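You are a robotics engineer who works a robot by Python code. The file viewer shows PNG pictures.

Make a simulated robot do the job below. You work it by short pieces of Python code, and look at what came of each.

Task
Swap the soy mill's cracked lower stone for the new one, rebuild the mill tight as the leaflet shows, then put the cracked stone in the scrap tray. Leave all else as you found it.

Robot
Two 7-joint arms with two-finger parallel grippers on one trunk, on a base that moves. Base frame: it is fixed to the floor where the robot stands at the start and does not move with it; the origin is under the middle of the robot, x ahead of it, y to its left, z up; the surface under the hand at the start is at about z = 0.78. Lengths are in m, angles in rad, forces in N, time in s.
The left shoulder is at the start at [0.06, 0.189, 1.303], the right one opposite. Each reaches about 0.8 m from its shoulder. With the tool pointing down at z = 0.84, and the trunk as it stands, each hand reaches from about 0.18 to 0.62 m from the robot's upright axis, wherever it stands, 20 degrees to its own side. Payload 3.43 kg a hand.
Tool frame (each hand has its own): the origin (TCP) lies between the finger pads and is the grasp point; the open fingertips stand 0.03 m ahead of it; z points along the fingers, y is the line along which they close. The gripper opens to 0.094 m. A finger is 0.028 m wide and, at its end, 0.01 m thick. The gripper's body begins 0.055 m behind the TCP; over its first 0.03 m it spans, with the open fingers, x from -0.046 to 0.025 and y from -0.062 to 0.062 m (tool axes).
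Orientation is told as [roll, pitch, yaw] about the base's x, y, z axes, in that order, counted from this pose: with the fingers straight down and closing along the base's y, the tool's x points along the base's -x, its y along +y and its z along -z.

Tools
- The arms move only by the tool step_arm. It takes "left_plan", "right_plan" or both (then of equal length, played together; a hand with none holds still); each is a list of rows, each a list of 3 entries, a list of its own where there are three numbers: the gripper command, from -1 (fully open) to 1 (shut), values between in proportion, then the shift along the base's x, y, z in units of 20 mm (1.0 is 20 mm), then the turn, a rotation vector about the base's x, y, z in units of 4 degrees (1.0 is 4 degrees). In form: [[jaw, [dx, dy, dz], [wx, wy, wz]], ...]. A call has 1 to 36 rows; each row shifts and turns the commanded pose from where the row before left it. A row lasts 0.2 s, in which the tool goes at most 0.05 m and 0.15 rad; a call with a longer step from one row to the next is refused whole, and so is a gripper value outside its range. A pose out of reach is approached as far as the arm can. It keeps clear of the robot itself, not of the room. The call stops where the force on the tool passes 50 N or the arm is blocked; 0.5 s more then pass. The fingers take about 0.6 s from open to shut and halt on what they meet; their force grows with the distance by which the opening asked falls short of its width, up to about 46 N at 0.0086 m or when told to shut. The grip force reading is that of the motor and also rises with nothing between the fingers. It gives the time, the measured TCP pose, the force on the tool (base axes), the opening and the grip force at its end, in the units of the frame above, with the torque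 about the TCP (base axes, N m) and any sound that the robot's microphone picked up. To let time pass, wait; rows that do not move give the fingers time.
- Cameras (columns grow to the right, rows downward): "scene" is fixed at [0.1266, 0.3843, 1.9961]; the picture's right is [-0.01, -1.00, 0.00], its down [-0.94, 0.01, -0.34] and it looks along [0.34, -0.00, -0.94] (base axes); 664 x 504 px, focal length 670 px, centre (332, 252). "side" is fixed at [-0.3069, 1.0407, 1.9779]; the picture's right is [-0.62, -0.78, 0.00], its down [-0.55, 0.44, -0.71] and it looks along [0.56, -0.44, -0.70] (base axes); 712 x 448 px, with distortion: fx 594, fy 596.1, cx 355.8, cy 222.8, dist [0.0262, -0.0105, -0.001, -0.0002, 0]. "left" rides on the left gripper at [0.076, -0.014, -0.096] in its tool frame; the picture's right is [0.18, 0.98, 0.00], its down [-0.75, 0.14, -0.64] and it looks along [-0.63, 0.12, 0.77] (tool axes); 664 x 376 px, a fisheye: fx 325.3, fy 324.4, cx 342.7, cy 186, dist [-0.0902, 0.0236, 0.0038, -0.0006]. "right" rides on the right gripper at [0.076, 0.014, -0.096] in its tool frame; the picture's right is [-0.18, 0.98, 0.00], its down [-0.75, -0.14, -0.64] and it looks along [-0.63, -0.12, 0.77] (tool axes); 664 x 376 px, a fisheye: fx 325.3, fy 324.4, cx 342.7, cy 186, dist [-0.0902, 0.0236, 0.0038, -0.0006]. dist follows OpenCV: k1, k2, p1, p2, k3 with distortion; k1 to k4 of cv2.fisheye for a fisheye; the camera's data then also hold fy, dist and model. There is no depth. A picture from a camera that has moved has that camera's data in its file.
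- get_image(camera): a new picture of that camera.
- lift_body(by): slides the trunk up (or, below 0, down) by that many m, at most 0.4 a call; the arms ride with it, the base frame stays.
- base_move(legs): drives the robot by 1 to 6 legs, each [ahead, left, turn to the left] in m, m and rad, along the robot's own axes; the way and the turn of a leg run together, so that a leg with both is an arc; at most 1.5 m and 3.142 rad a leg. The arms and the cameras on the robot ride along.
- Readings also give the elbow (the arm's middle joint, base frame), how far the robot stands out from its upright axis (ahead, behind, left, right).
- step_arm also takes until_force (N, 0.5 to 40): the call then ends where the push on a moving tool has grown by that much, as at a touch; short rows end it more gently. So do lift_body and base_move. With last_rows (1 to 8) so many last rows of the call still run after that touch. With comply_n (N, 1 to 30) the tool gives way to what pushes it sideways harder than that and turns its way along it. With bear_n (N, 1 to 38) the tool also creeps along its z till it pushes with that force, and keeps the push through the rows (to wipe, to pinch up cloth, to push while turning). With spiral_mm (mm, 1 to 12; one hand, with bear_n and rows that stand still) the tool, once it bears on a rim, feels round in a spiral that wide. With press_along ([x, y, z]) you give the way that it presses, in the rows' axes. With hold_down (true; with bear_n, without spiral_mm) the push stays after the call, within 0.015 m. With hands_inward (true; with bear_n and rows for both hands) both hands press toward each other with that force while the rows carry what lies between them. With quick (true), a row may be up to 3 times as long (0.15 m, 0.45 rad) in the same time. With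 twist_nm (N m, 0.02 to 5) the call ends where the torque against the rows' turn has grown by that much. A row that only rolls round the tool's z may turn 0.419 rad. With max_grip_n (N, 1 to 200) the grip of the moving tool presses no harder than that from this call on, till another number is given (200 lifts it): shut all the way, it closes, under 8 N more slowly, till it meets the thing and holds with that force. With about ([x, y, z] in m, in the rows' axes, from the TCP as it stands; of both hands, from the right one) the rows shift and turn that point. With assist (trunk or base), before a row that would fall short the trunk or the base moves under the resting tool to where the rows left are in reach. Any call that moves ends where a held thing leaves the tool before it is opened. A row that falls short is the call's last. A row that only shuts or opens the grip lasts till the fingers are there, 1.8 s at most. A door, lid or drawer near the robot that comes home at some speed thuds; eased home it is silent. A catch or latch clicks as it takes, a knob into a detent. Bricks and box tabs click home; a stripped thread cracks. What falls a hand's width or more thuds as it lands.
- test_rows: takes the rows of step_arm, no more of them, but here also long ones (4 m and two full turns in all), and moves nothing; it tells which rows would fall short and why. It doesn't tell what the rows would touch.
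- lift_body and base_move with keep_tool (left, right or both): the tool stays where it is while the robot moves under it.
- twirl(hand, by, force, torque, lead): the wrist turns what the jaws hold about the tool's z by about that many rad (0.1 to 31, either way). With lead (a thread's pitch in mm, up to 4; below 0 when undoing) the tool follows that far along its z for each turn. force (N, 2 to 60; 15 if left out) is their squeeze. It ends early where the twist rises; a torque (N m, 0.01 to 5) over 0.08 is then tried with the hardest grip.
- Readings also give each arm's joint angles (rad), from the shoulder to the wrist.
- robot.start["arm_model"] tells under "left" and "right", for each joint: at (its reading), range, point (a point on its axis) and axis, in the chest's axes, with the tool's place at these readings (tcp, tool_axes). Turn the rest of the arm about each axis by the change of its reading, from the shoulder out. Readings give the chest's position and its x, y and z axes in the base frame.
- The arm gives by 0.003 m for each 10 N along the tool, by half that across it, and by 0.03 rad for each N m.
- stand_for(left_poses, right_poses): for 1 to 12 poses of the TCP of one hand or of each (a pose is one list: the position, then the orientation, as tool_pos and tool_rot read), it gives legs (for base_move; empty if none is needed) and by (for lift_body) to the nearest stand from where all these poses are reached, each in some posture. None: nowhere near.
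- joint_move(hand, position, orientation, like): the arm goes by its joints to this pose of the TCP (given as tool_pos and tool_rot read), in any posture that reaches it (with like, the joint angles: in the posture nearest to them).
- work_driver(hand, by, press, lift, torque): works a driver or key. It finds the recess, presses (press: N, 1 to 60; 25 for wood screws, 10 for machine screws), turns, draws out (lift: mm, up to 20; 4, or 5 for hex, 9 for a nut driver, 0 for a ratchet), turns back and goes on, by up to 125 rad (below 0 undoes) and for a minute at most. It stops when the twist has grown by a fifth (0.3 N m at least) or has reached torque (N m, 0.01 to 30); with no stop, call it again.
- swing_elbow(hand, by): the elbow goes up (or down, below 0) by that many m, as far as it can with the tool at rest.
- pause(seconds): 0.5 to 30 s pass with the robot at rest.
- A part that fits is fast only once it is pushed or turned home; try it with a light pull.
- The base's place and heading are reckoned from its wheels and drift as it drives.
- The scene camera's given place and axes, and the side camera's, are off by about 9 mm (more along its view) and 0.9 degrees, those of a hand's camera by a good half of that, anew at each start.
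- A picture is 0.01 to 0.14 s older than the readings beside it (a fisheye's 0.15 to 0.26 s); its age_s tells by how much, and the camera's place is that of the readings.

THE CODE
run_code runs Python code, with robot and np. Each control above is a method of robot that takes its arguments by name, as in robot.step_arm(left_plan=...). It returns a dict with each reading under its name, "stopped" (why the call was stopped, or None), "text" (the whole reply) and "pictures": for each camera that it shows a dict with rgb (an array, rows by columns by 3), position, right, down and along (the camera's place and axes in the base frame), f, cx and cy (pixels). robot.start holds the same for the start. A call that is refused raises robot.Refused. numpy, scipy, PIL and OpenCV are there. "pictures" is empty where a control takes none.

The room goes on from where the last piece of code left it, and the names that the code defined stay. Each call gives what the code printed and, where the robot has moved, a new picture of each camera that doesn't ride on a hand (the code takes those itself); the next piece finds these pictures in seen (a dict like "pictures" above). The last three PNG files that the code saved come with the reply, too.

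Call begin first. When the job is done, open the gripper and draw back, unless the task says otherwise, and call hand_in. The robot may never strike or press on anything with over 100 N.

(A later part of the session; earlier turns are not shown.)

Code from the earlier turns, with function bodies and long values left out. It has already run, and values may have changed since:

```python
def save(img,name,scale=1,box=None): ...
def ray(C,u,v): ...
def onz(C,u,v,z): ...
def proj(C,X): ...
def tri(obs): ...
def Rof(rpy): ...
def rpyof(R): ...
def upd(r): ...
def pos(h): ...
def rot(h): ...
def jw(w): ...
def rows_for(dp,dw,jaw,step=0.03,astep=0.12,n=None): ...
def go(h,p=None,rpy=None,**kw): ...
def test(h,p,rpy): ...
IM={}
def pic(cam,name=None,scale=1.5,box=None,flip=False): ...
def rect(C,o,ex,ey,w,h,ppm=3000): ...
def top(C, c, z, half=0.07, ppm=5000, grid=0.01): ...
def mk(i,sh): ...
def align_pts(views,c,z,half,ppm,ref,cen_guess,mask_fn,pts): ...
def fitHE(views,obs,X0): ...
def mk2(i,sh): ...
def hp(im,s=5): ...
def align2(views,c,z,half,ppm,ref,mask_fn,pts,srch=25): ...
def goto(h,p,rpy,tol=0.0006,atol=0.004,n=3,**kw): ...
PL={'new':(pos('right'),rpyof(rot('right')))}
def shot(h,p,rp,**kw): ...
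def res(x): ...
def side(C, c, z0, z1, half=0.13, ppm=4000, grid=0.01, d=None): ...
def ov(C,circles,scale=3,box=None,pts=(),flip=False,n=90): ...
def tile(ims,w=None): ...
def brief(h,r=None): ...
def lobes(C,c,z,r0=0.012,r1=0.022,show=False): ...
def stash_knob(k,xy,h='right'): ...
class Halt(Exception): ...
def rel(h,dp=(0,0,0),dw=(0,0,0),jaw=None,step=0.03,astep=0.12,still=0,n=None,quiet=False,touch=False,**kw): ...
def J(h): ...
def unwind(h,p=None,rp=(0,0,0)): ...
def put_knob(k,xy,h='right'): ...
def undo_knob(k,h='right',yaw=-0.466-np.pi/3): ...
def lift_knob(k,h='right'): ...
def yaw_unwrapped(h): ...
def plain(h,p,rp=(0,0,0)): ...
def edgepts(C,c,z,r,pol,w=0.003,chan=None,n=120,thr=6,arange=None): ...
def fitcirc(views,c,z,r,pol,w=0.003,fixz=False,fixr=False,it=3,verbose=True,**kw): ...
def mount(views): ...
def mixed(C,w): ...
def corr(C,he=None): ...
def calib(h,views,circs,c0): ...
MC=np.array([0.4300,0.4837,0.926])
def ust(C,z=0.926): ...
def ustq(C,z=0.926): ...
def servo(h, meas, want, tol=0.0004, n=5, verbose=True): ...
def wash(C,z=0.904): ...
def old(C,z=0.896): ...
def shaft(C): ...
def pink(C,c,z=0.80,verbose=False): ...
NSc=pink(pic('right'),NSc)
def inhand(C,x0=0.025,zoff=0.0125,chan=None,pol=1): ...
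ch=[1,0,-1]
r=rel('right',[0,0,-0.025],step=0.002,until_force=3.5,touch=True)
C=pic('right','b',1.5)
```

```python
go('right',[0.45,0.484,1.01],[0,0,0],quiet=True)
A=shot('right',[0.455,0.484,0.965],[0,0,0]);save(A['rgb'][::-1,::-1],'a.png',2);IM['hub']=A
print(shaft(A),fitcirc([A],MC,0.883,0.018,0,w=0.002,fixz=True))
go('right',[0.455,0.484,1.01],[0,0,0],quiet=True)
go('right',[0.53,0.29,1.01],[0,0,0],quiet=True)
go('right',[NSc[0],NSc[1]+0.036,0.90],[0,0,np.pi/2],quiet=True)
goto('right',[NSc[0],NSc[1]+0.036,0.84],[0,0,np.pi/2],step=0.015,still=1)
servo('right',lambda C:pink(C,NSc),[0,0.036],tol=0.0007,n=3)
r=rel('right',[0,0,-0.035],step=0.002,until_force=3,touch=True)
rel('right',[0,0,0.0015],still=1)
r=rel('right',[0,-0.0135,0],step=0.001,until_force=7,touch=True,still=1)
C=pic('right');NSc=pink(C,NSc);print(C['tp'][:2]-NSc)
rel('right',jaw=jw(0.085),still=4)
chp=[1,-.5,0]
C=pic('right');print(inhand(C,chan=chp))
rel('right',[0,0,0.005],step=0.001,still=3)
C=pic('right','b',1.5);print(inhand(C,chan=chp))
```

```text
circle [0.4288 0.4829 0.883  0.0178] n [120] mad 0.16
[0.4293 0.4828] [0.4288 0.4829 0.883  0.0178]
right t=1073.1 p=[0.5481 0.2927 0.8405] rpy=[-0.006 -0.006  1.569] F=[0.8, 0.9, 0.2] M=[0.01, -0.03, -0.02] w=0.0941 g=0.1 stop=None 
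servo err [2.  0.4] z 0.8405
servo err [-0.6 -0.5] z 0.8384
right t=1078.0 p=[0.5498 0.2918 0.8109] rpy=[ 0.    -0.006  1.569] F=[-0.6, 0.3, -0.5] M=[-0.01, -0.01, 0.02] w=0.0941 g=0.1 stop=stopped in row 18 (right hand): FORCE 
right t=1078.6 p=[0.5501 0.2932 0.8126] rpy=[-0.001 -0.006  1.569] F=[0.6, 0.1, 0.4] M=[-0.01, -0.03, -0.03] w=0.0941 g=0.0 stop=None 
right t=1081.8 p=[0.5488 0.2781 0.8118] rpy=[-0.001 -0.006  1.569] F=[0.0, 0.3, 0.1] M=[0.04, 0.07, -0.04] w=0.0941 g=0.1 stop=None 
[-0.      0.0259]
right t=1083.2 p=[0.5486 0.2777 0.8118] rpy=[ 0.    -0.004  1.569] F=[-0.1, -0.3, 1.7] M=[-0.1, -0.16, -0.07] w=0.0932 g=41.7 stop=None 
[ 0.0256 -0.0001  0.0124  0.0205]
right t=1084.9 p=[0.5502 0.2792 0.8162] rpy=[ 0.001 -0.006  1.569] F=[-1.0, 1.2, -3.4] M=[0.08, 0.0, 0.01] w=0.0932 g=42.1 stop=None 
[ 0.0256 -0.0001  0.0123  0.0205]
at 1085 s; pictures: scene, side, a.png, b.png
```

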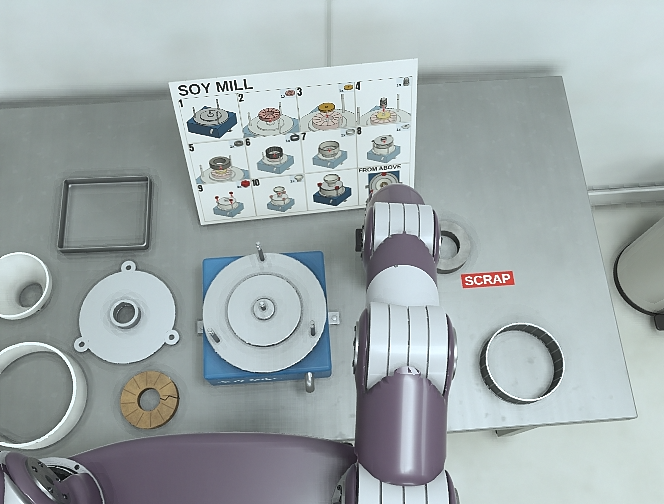

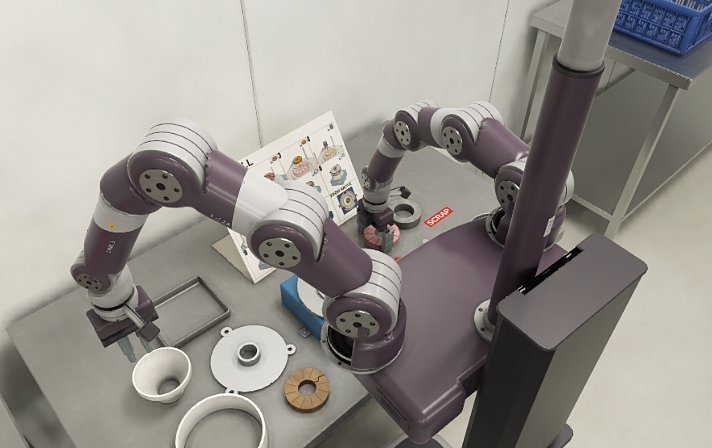

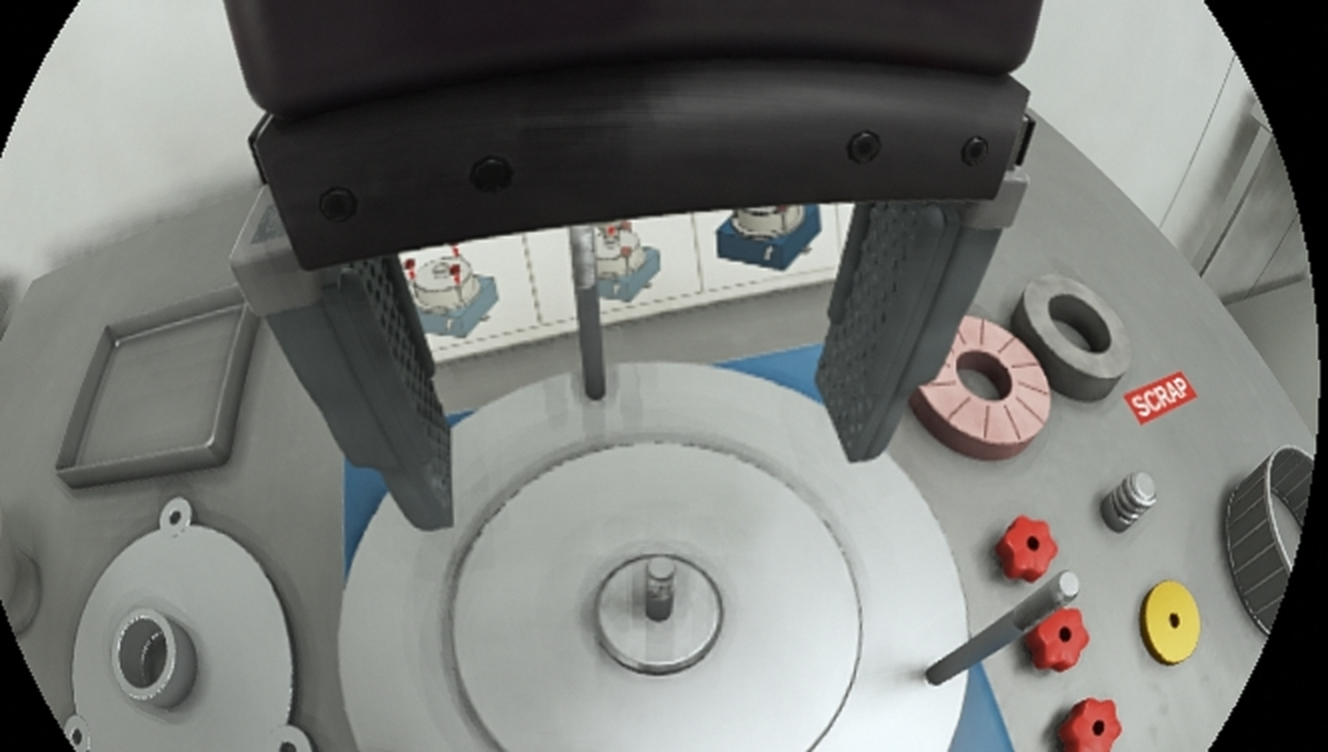

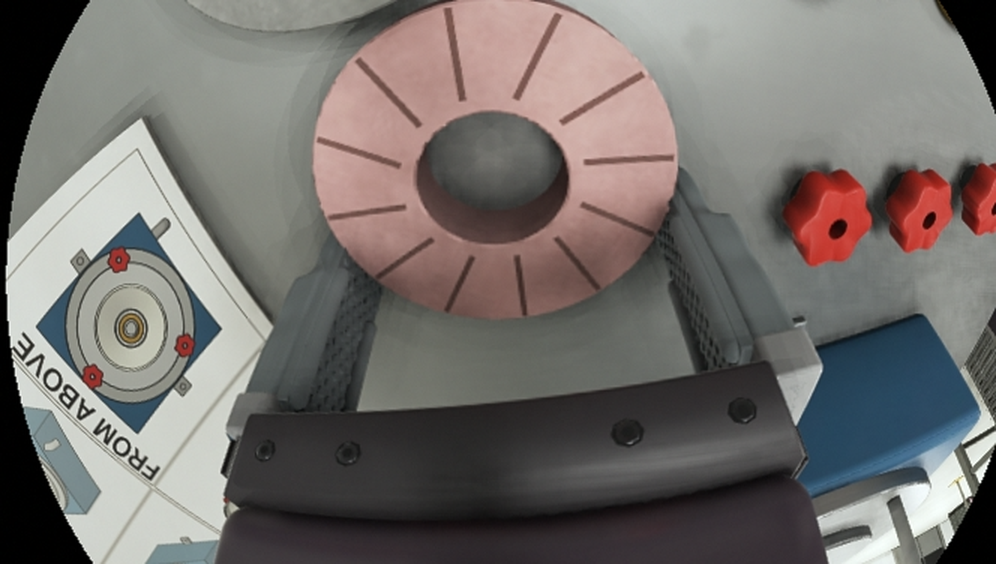

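```python
rel('right',[0,0,0.185],step=0.015,quiet=True)
go('right',[0.50,0.40,1.003],[0,0,0.6],step=0.015,astep=0.08,quiet=True)
go('right',[MC[0]+0.0256,MC[1],1.003],[0,0,0],step=0.015,astep=0.08,quiet=True)
goto('right',[MC[0]+0.0256,MC[1],0.96],[0,0,0],step=0.01,still=1)
C=pic('right');print(inhand(C,chan=chp),shaft(C))
goto('right',[MC[0]+0.0256,MC[1],0.921],[0,0,0],step=0.004,until_force=3,still=1)
C=pic('right','a',2);ih=inhand(C,chan=chp);print(ih,C['tp'][:2]-shaft(C))
```

```text
right t=1094.7 p=[0.4558 0.4838 0.9604] rpy=[-0.003  0.001  0.   ] F=[-0.3, -0.2, -3.4] M=[-0.01, -0.06, -0.01] w=0.0932 g=42.1 stop=None 
[ 0.0255 -0.0002  0.0125  0.0206] [0.4303 0.483 ]
right t=1098.9 p=[0.4556 0.4841 0.9215] rpy=[-0.003  0.002 -0.003] F=[1.1, 0.1, -3.8] M=[-0.01, -0.09, 0.0] w=0.0932 g=42.5 stop=None 
[ 0.0255 -0.0002  0.0126  0.0206] [0.0249 0.0009]
at 1099 s; pictures: scene, side, a.png
```

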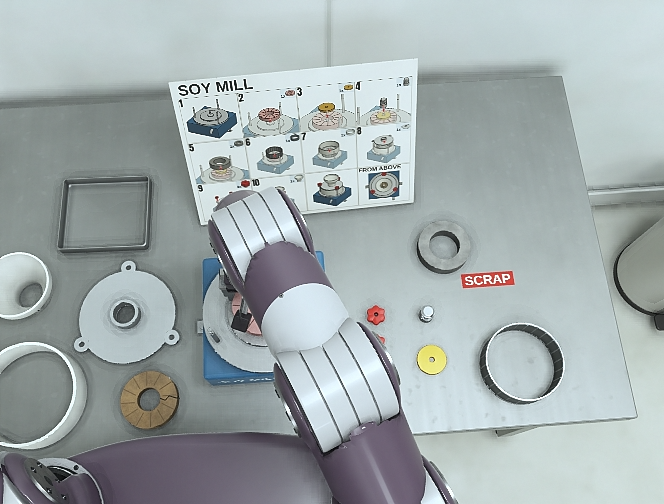

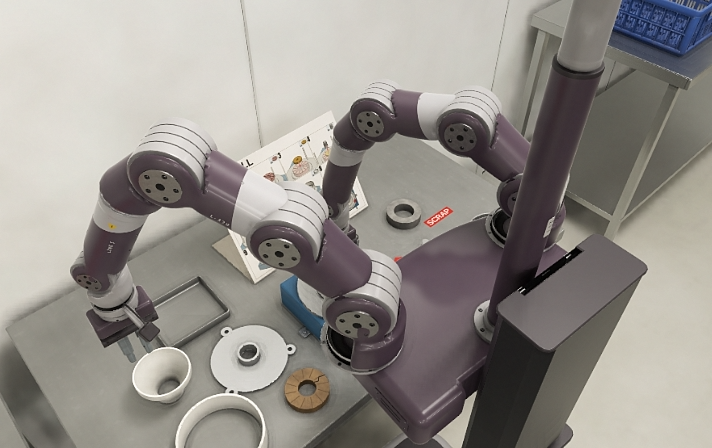

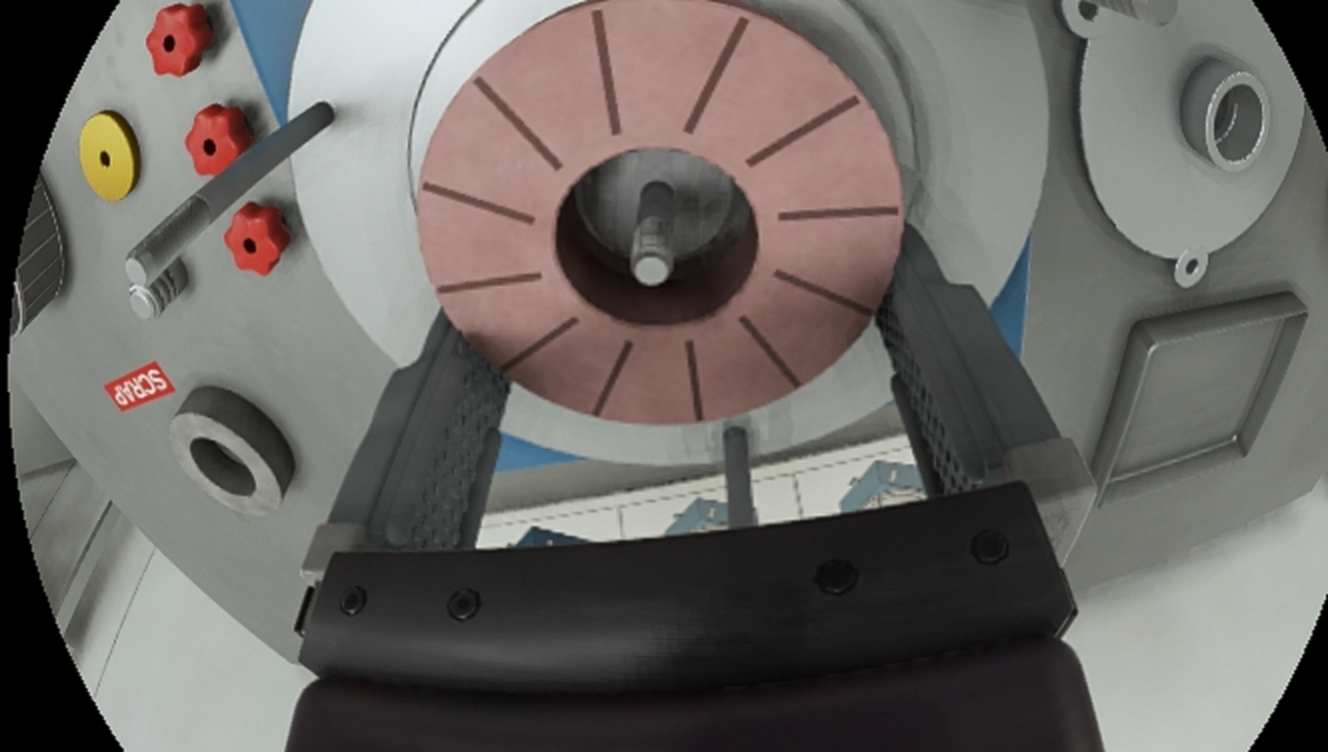

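```python
servo('right',shaft,[0.0253,0.0002],tol=0.0006,n=3)
r=rel('right',[0,0,-0.016],step=0.001,until_force=3.5,touch=True)
C=pic('right','a',2);ih=inhand(C,chan=chp);print(ih,C['tp'][:2]-shaft(C))
save(tile([IM['old_in']['rgb'][20:220,230:430],C['rgb'][20:220,230:430]]),'b.png',3)
```

```text
servo err [ 0.4 -0.7] z 0.9215
servo err [ 0.7 -1.2] z 0.9213
servo err [ 0.7 -0.1] z 0.9216
right t=1104.7 p=[0.4553 0.4822 0.9094] rpy=[-0.003  0.002 -0.003] F=[-0.2, 0.1, -3.8] M=[0.03, -0.05, -0.07] w=0.093 g=41.7 stop=stopped in row 14 (right hand): FORCE 
[ 0.0257 -0.0001  0.0126  0.0206] [ 0.0252 -0.0003]
at 1105 s; pictures: scene, side, a.png, b.png
```

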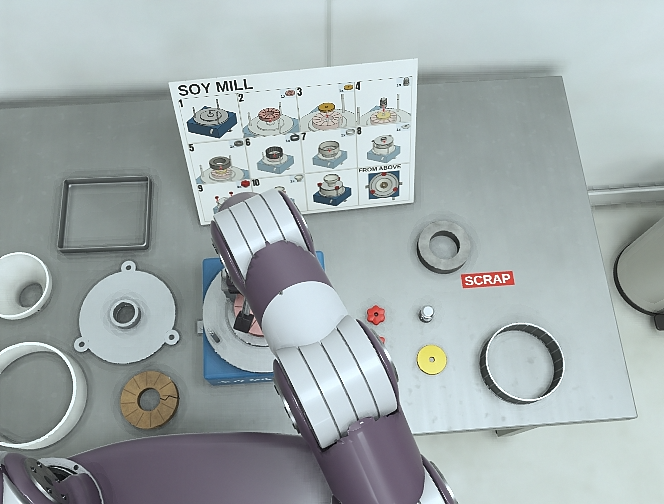

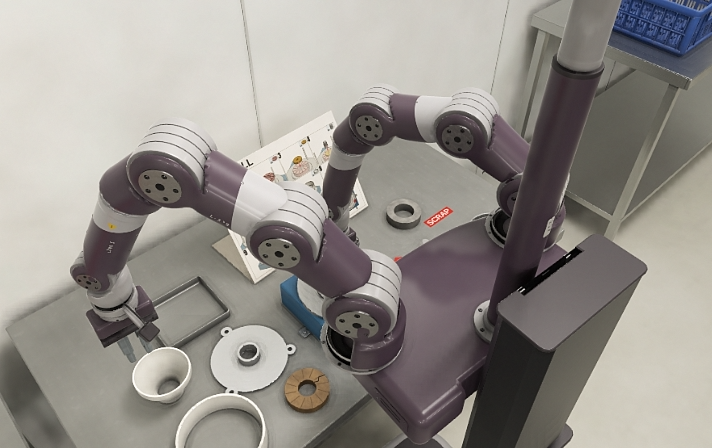

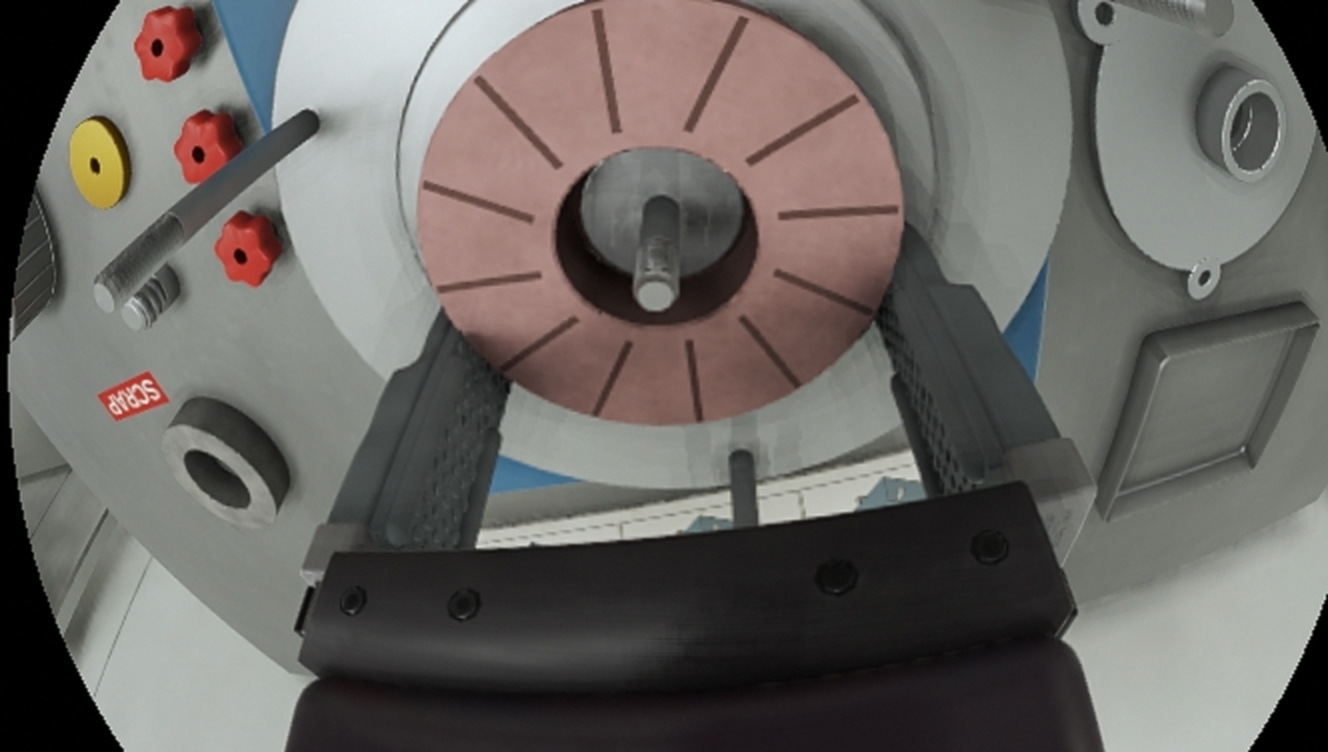

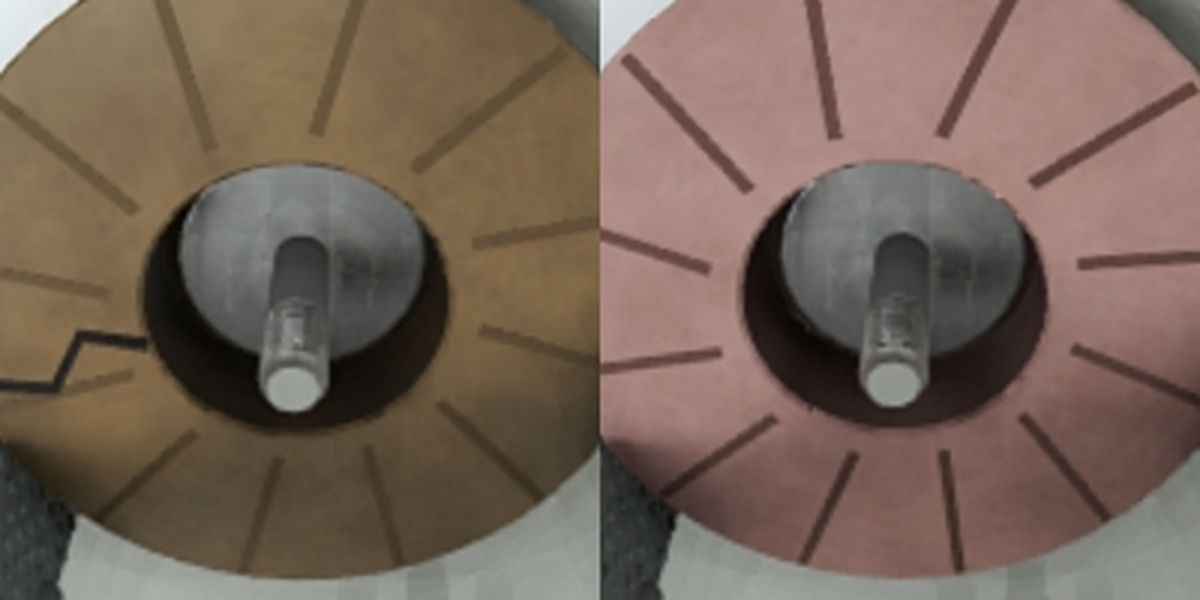

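```python
rel('right',jaw=-1,still=3)
rel('right',[0.010,0,0],step=0.002,until_force=6)
rel('right',[0,0,0.05],step=0.01,quiet=True)
A=shot('right',[0.445,0.484,0.975],[0,0,0]);save(A['rgb'][::-1,::-1],'a.png',2)
print(pink(A,MC,0.896,True),shaft(A))
go('right',[0.445,0.484,1.01],[0,0,0],quiet=True)
p,rp=PL['wash']
go('right',[p[0],p[1]+0.02,1.0],[0,0,0],quiet=True,jaw=jw(0.07))
goto('right',[p[0],p[1],0.835],[0,0,0],step=0.025,still=1)
def washT(C): return fitcirc([C],p,0.787,0.027,-1,w=0.004,fixz=True,verbose=False,chan=[0.5,0.5,-1])[:2]
servo('right',washT,[0,0],tol=0.0008,n=2)
r=rel('right',[0,0,-0.03],step=0.002,until_force=3,touch=True)
rel('right',[0,0,0.0012],still=1)
rel('right',jaw=1,still=3,max_grip_n=30)
rel('right',[0,0,0.02],step=0.004,still=1)
C=pic('right','b',1.5);IM['wash_hold2']=C
```

```text
right t=1105.7 p=[0.4554 0.4821 0.909 ] rpy=[ 0.004  0.003 -0.002] F=[0.6, 1.1, -0.6] M=[0.04, -0.01, 0.01] w=0.0939 g=0.2 stop=None 
right t=1107.1 p=[0.4653 0.4824 0.9117] rpy=[ 0.004  0.003 -0.004] F=[-0.4, -0.3, -0.5] M=[0.04, -0.01, 0.03] w=0.0939 g=0.1 stop=None 
circle [0.4303 0.4825 0.896  0.0208] n [120] mad 0.18
[0.4303 0.4825] [0.4303 0.4829]
right t=1116.6 p=[0.3595 0.1835 0.8343] rpy=[ 0.     0.    -0.006] F=[0.6, 0.4, 0.9] M=[-0.02, -0.02, -0.01] w=0.0699 g=0.0 stop=None 
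servo err [-1.5  1.4] z 0.8343
servo err [-0.2 -0.1] z 0.8341
right t=1120.7 p=[0.3574 0.185  0.8096] rpy=[ 0.002  0.    -0.006] F=[0.0, -0.3, -0.4] M=[-0.01, -0.01, 0.02] w=0.0699 g=0.0 stop=stopped in row 14 (right hand): FORCE 
right t=1121.4 p=[0.3574 0.1852 0.8101] rpy=[ 0.002 -0.002 -0.006] F=[-0.2, -0.1, -0.1] M=[-0.03, 0.01, 0.04] w=0.0699 g=0.1 stop=None 
right t=1123.1 p=[0.3562 0.1841 0.8109] rpy=[ 0.001 -0.004 -0.006] F=[-1.3, -0.7, -0.2] M=[0.01, -0.02, 0.03] w=0.0531 g=27.4 stop=None 
right t=1124.4 p=[0.3566 0.1851 0.8304] rpy=[ 0.001 -0.004 -0.006] F=[0.5, -0.3, -1.1] M=[-0.03, 0.01, 0.01] w=0.0531 g=27.0 stop=None
at 1124 s; pictures: scene, side, a.png, b.png
```

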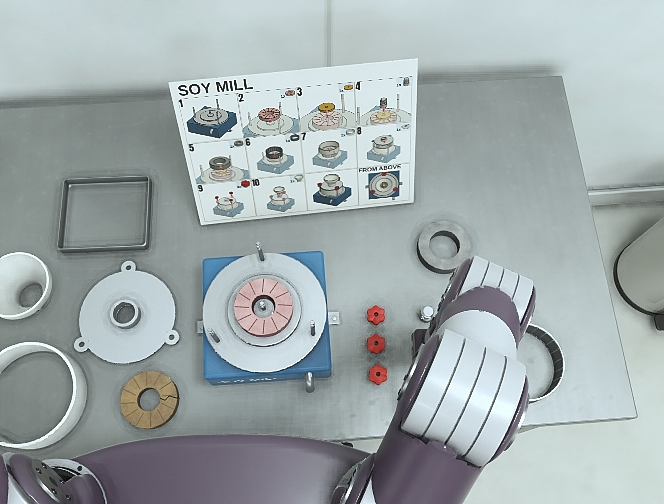

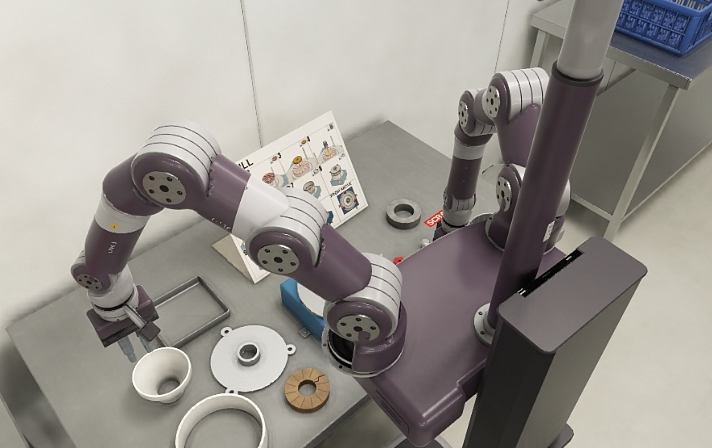

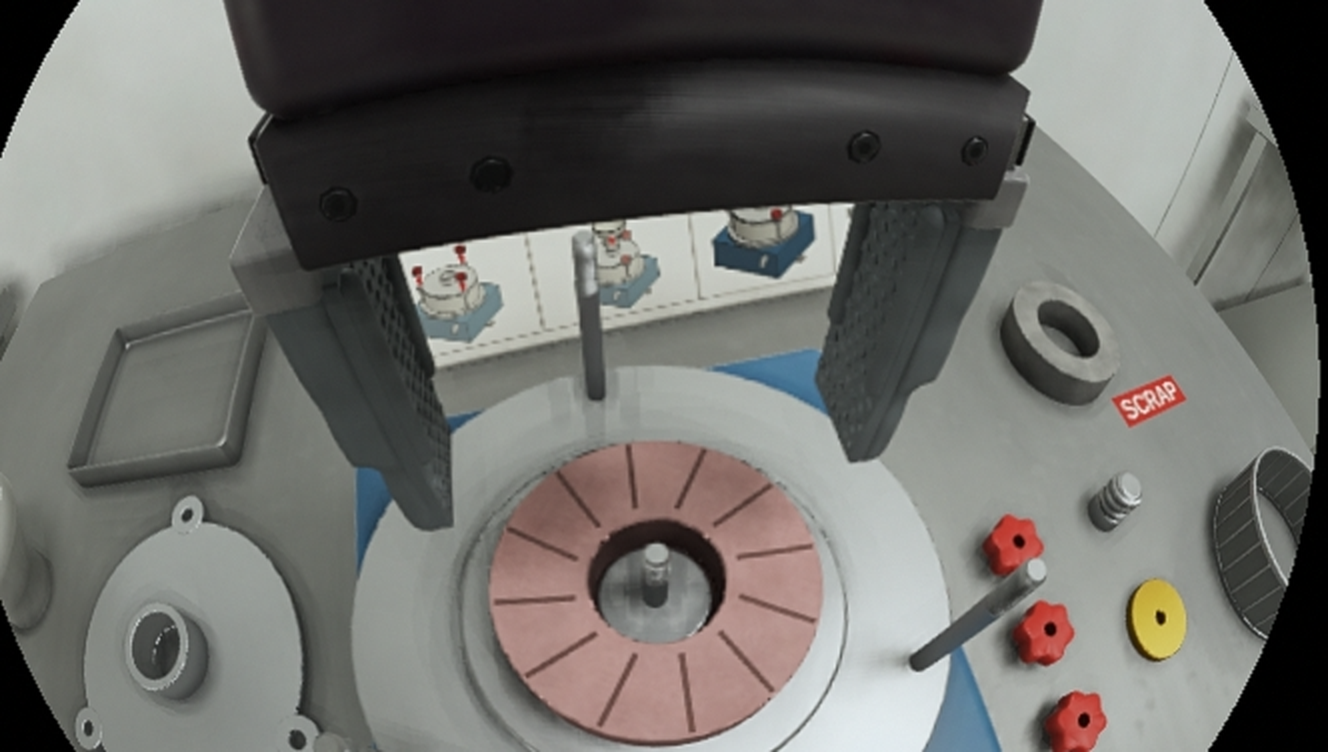

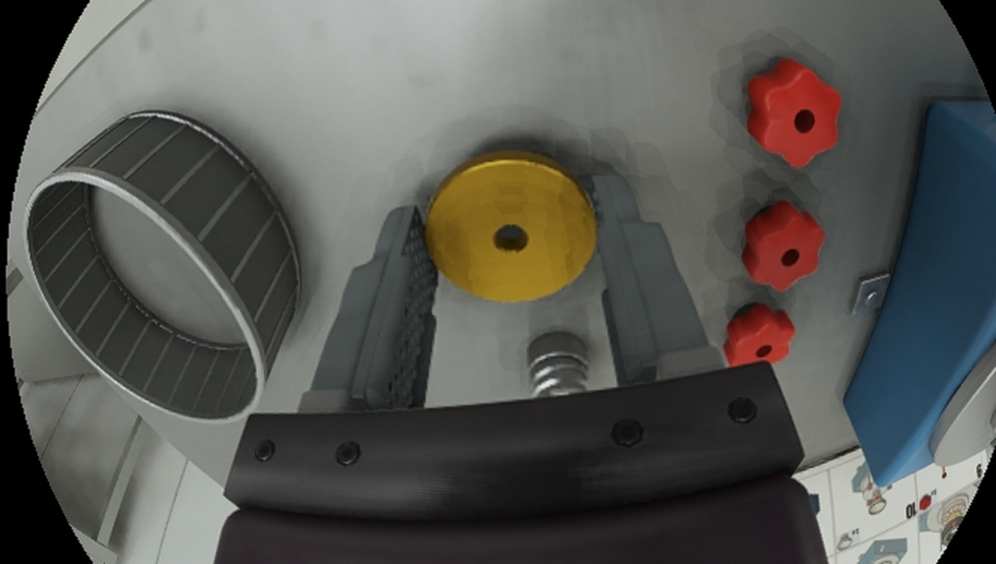

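```python
def plate(C,v=False): return fitcirc([C],MC,0.877,0.064,-1,w=0.003,fixz=True,verbose=v)[:2]
def wh(C):
    Rt=C['tR'];x=fitcirc([C],C['tp'],C['tp'][2]-0.024,0.027,-1,w=0.003,fixz=True,verbose=False,chan=[0.5,0.5,-1]);return x[:2]-C['tp'][:2]
for nm in('wash_in','wash_hold'):
    C=IM[nm];print(nm,C['tp'],C['tp'][:2]-plate(C,True),wh(C))
print(wh(IM['wash_hold2']))
rel('right',[0,0,0.17],step=0.025,quiet=True)
go('right',[*MC[:2],1.0],[0,0,0],step=0.025,quiet=True)
goto('right',[*MC[:2],0.954],[0,0,0],step=0.01,still=1)
C=pic('right','a',1.5);print(C['tp'][:2]-plate(C,True),wh(C),C['tp'][:2]-fitcirc([C],MC,0.896,0.05,-1,fixz=True,chan=[1,-1,0])[:2])
```

```text
circle [0.4298 0.4844 0.877  0.064 ] n [76] mad 0.21
wash_in [0.4298 0.4834 0.9291] [ 0.    -0.001] [0.0001 0.0002]
circle [0.4308 0.4847 0.877  0.0643] n [84] mad 0.24
wash_hold [0.4308 0.4838 0.9538] [ 0.     -0.0009] [-0.      0.0002]
[0.0011 0.0001]
right t=1132.5 p=[0.4303 0.4836 0.9546] rpy=[ 0.001 -0.007 -0.008] F=[0.1, -0.3, -1.3] M=[0.03, 0.04, -0.01] w=0.0531 g=26.8 stop=None 
circle [0.4314 0.4842 0.877  0.0643] n [83] mad 0.21
circle [0.4321 0.4832 0.896  0.0512] n [79] mad 0.2
[-0.0011 -0.0006] [0.0014 0.0001] [-0.0018  0.0004]
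at 1133 s; pictures: scene, side, a.png
```

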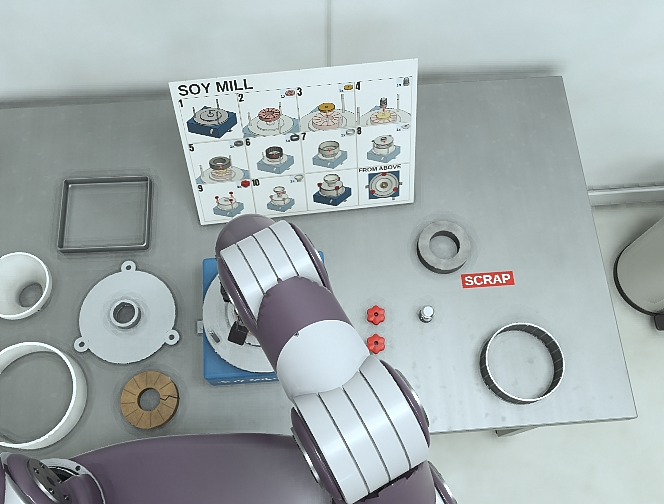

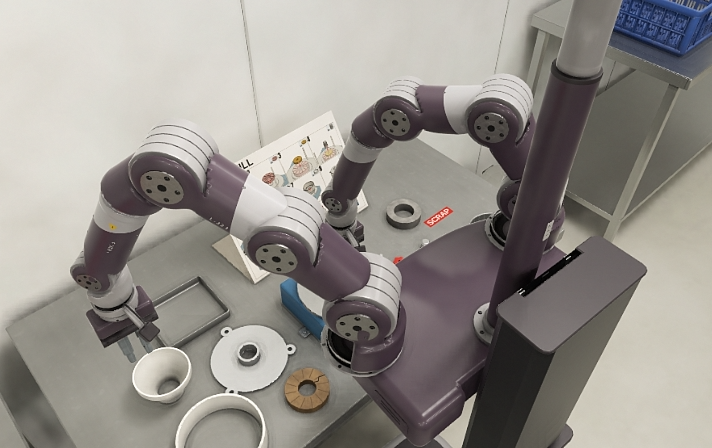

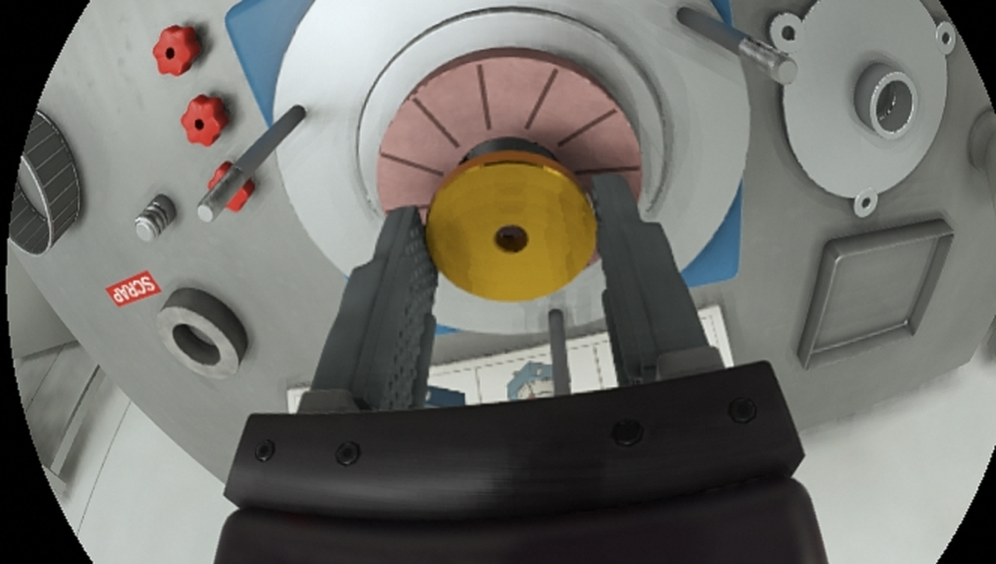

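```python
r=rel('right',[0,0,-0.03],step=0.001,until_force=2.5,touch=True)
C=pic('right','a',1.5);print(C['tp'][:2]-plate(C,True),wh(C))
```

```text
right t=1137.4 p=[0.4287 0.4831 0.9351] rpy=[ 0.001 -0.007 -0.006] F=[-0.2, -0.3, -2.4] M=[0.01, -0.02, 0.01] w=0.0531 g=27.0 stop=stopped in row 22 (right hand): FORCE 
circle [0.4292 0.4839 0.877  0.0643] n [79] mad 0.22
[-0.0005 -0.0008] [0.0014 0.0001]
at 1137 s; pictures: scene, side, a.png
```

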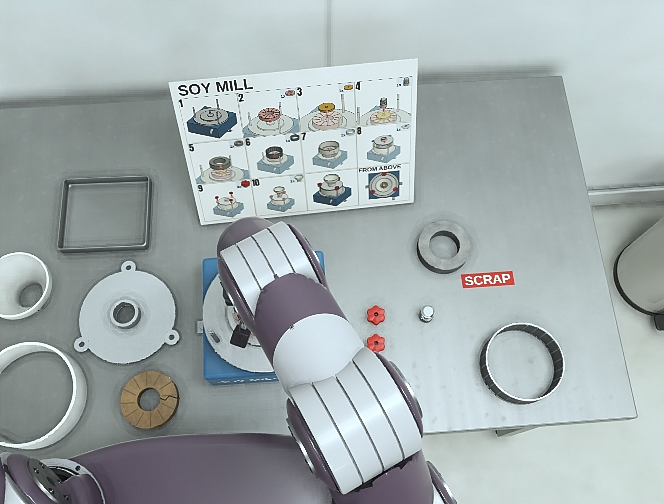

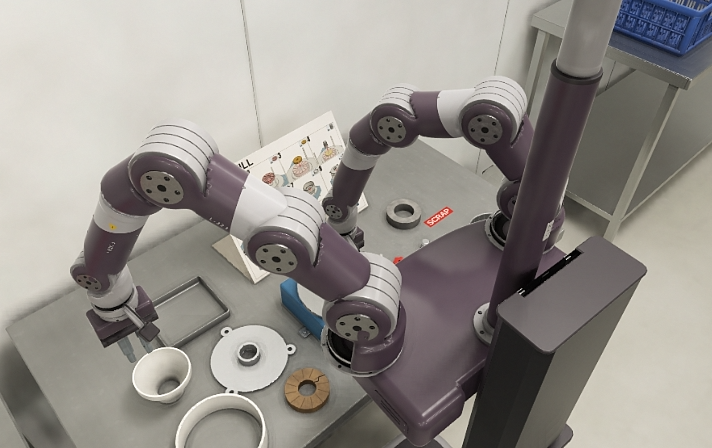

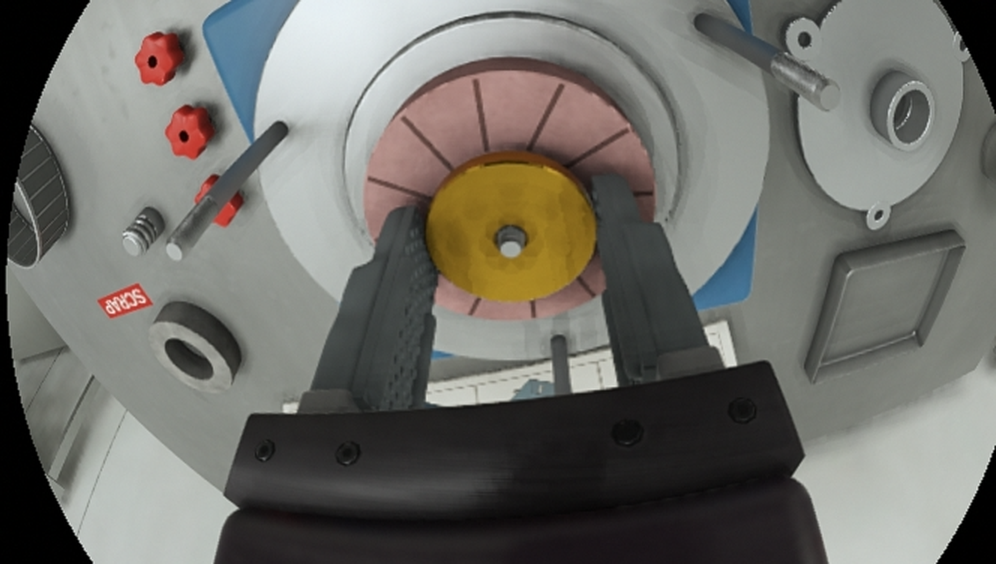

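```python
rel('right',[-0.0006,0,0],still=2)
r=rel('right',[0,0,-0.011],step=0.001,until_force=4,touch=True)
C=pic('right','a',1.5);print(C['tp'][:2]-plate(C,True),wh(C))
save(tile([IM['wash_in']['rgb'][60:240,230:450],C['rgb'][60:240,230:450]]),'b.png',3)
```

```text
right t=1138.1 p=[0.4287 0.4831 0.935 ] rpy=[ 0.    -0.004 -0.008] F=[-0.1, -0.5, -1.0] M=[-0.04, 0.02, 0.01] w=0.0531 g=27.4 stop=None 
right t=1140.3 p=[0.4293 0.4836 0.9292] rpy=[ 0.    -0.004 -0.008] F=[0.3, -0.6, -0.1] M=[0.01, -0.03, -0.04] w=0.0531 g=27.1 stop=stopped in row 8 (right hand): FORCE 
circle [0.4304 0.484  0.877  0.0642] n [78] mad 0.21
[-0.0011 -0.0004] [0.0014 0.    ]
at 1140 s; pictures: scene, side, a.png, b.png
```

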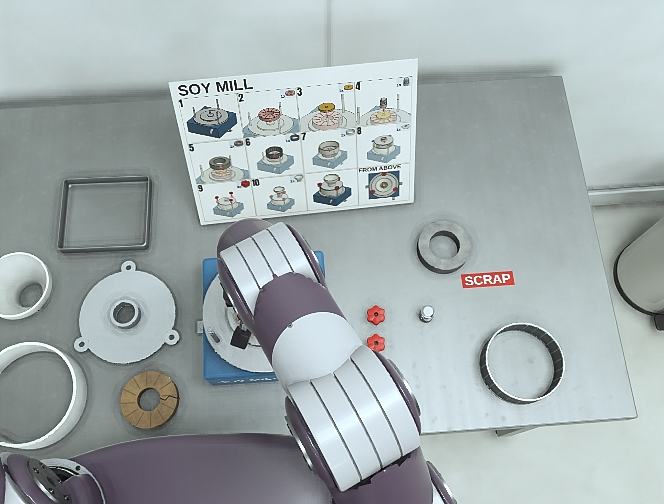

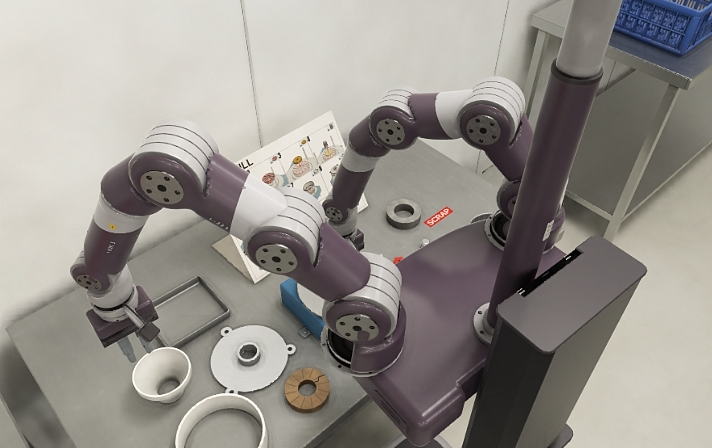

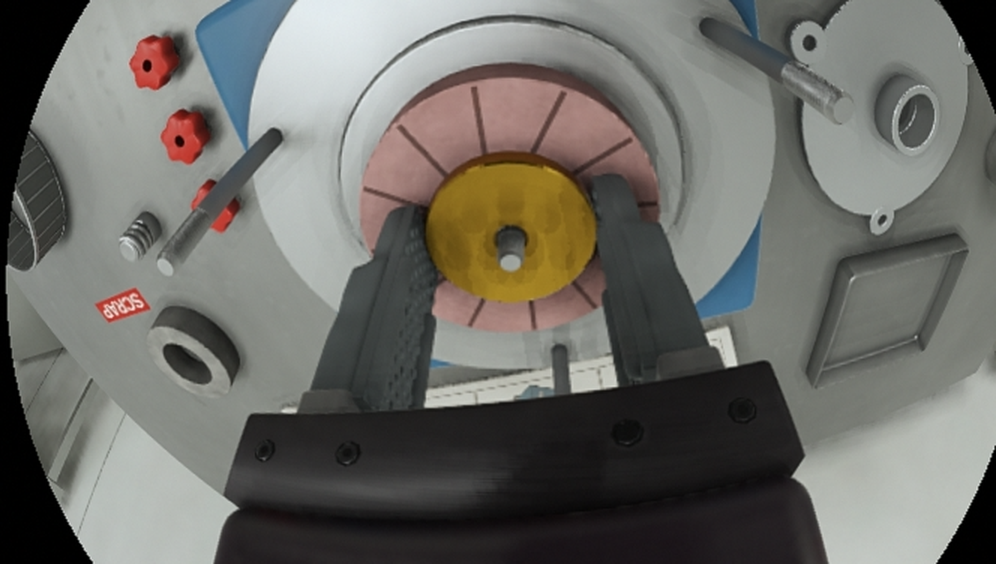

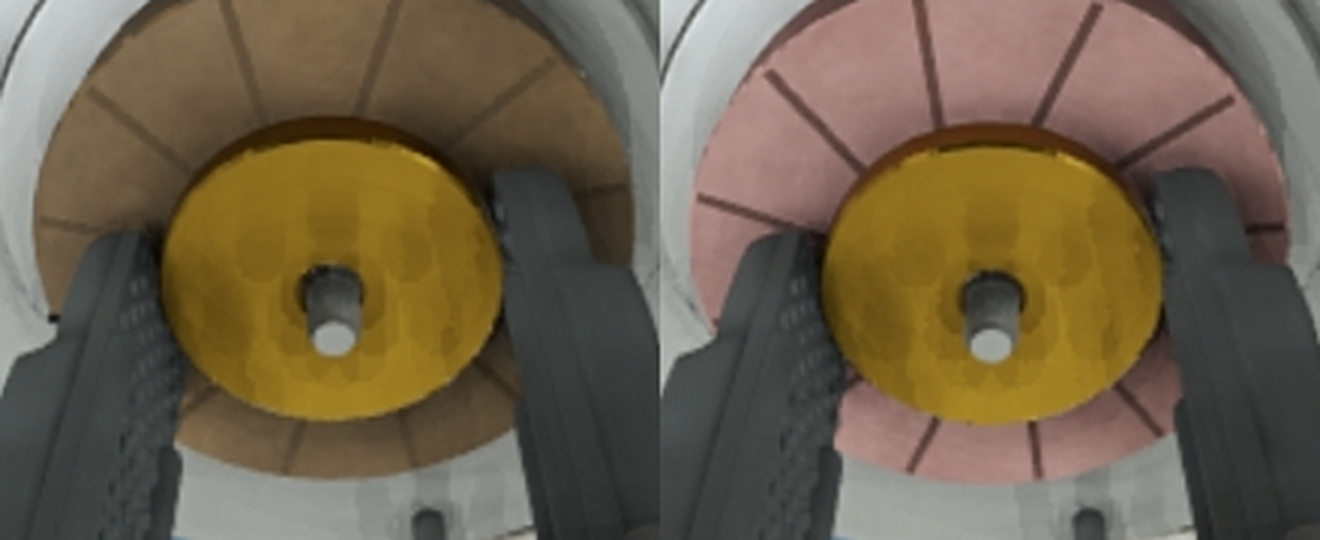

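```python
rel('right',jaw=jw(0.07),still=3)
rel('right',[0,0,0.07],step=0.012,quiet=True)
p,rp=PL['nut']
go('right',[p[0],p[1]+0.02,1.0],[0,0,0],quiet=True,jaw=jw(0.042))
goto('right',[p[0],p[1],0.865],[0,0,0],step=0.025,still=1)
C=pic('right');print(fitcirc([C],p,0.819,0.010,-1,w=0.003,fixz=True),fitcirc([IM['nut_tab']],p,0.819,0.010,-1,w=0.003,fixz=True),IM['nut_tab']['tp'])
goto('right',p,[0,0,0],step=0.004,until_force=3,still=1)
rel('right',jaw=1,still=3,max_grip_n=25)
rel('right',[0,0,0.03],step=0.005,still=1)
C=pic('right');IM['nut_hold2']=C
save(tile([IM['nut_hold']['rgb'][90:240,260:420],C['rgb'][90:240,260:420]]),'b.png',4)
```

```text
right t=1141.5 p=[0.4293 0.4836 0.9294] rpy=[-0.001 -0.004 -0.008] F=[-0.5, 0.0, 0.2] M=[-0.04, -0.01, 0.0] w=0.0702 g=0.1 stop=None 
right t=1149.2 p=[0.4393 0.1884 0.8654] rpy=[ 0.002 -0.003 -0.005] F=[-0.9, -0.1, 0.3] M=[-0.02, 0.0, 0.03] w=0.042 g=0.1 stop=None 
circle [0.4386 0.1904 0.819  0.009 ] n [118] mad 0.12
circle [0.4393 0.1907 0.819  0.0091] n [114] mad 0.11
[0.4386 0.1904 0.819  0.009 ] [0.4393 0.1907 0.819  0.0091] [0.4404 0.1902 0.8655]
right t=1154.7 p=[0.44   0.1904 0.8195] rpy=[-0.001 -0.006  0.002] F=[-0.8, -1.0, -0.2] M=[-0.01, 0.02, -0.03] w=0.042 g=0.1 stop=None 
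right t=1156.5 p=[0.4382 0.1897 0.8201] rpy=[ 0.005 -0.002  0.003] F=[-0.4, -0.6, -0.2] M=[-0.04, 0.0, -0.01] w=0.0258 g=22.7 stop=None 
right t=1158.1 p=[0.4385 0.1906 0.8503] rpy=[ 0.005 -0.002  0.003] F=[0.2, -0.3, -1.9] M=[0.02, 0.01, -0.02] w=0.0258 g=22.2 stop=None
at 1158 s; pictures: scene, side, b.png
```

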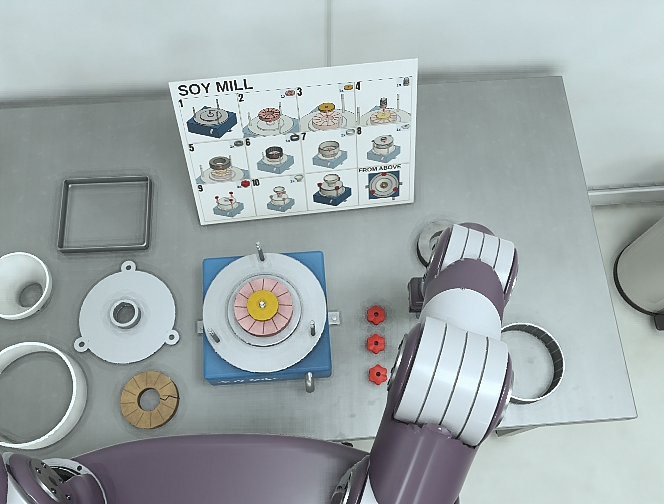

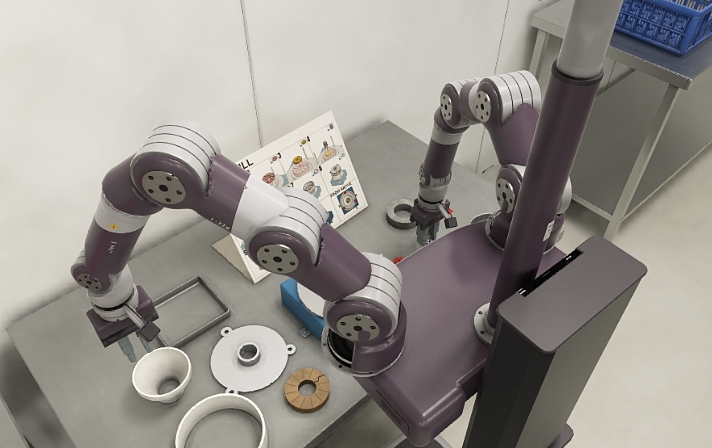

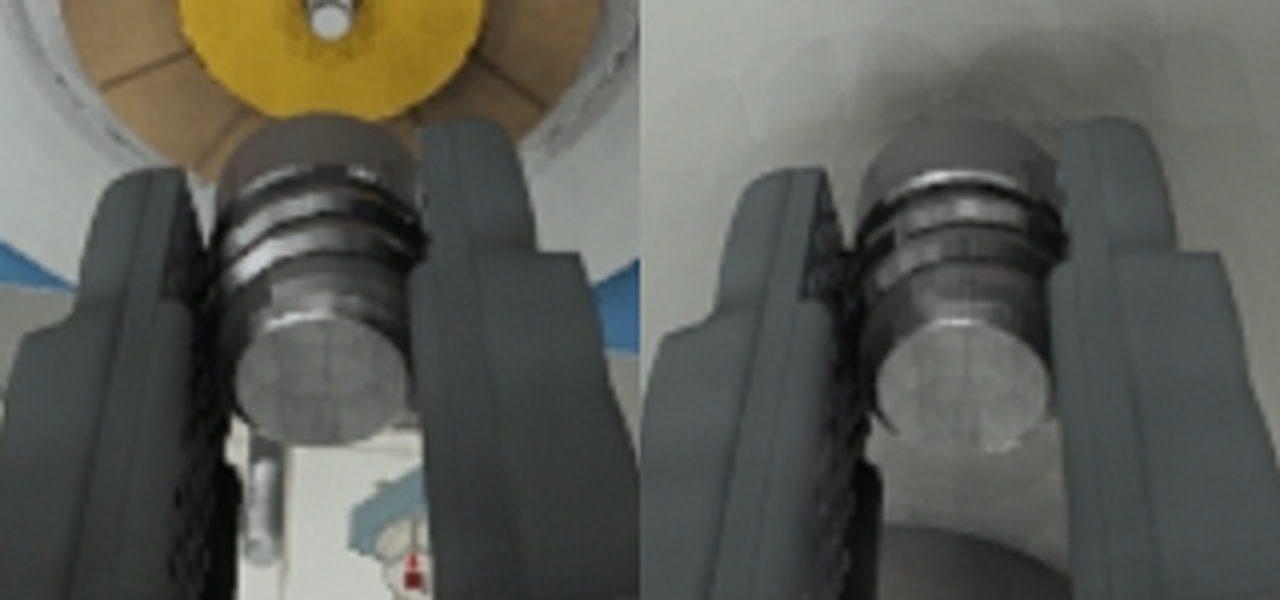

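```python
C=IM['nut_hold'];print(C['tp'][:2]-shaft(C),C['tp'][:2]-plate(C))
for nm in('nut_hold','nut_hold2'):
    C=IM[nm];x=fitcirc([C],C['tp'],C['tp'][2]-0.002,0.009,0,w=0.002,fixz=True,verbose=False);print(C['tR'].T@(x[:3]-C['tp']),x[3])
rel('right',[0,0,0.16],step=0.025,quiet=True)
go('right',[*MC[:2],1.012],[0,0,0],step=0.025,quiet=True)
goto('right',[*MC[:2],1.0],[0,0,0],step=0.01,still=1)
C=pic('right');print(C['tp'][:2]-shaft(C),C['tp'][:2]-plate(C))
goto('right',[*MC[:2],0.962],[0,0,0],step=0.006,still=1,until_force=3)
C=pic('right','a',1.5);print(C['tp'][:2]-plate(C),C['tp'][:2]-wash(C))
```

```text
[-0.0014 -0.0012] [-0.0001 -0.0012]
[-0.      0.0001  0.002 ] 0.00906807470149097
[-0.0008  0.      0.002 ] 0.009095459433633546
right t=1165.8 p=[0.4284 0.4823 1.0002] rpy=[-0.007 -0.007  0.004] F=[0.7, 0.4, -1.1] M=[-0.01, 0.01, 0.01] w=0.0258 g=22.2 stop=None 
[-0.0011 -0.0005] [-0.0002 -0.0009]
right t=1169.4 p=[0.4311 0.4846 0.9606] rpy=[-0.003 -0.001 -0.007] F=[-0.1, 1.2, -0.8] M=[-0.02, 0.02, -0.01] w=0.0258 g=22.4 stop=None 
[ 0.0007 -0.0003] [-0.0001  0.    ]
at 1169 s; pictures: scene, side, a.png
```

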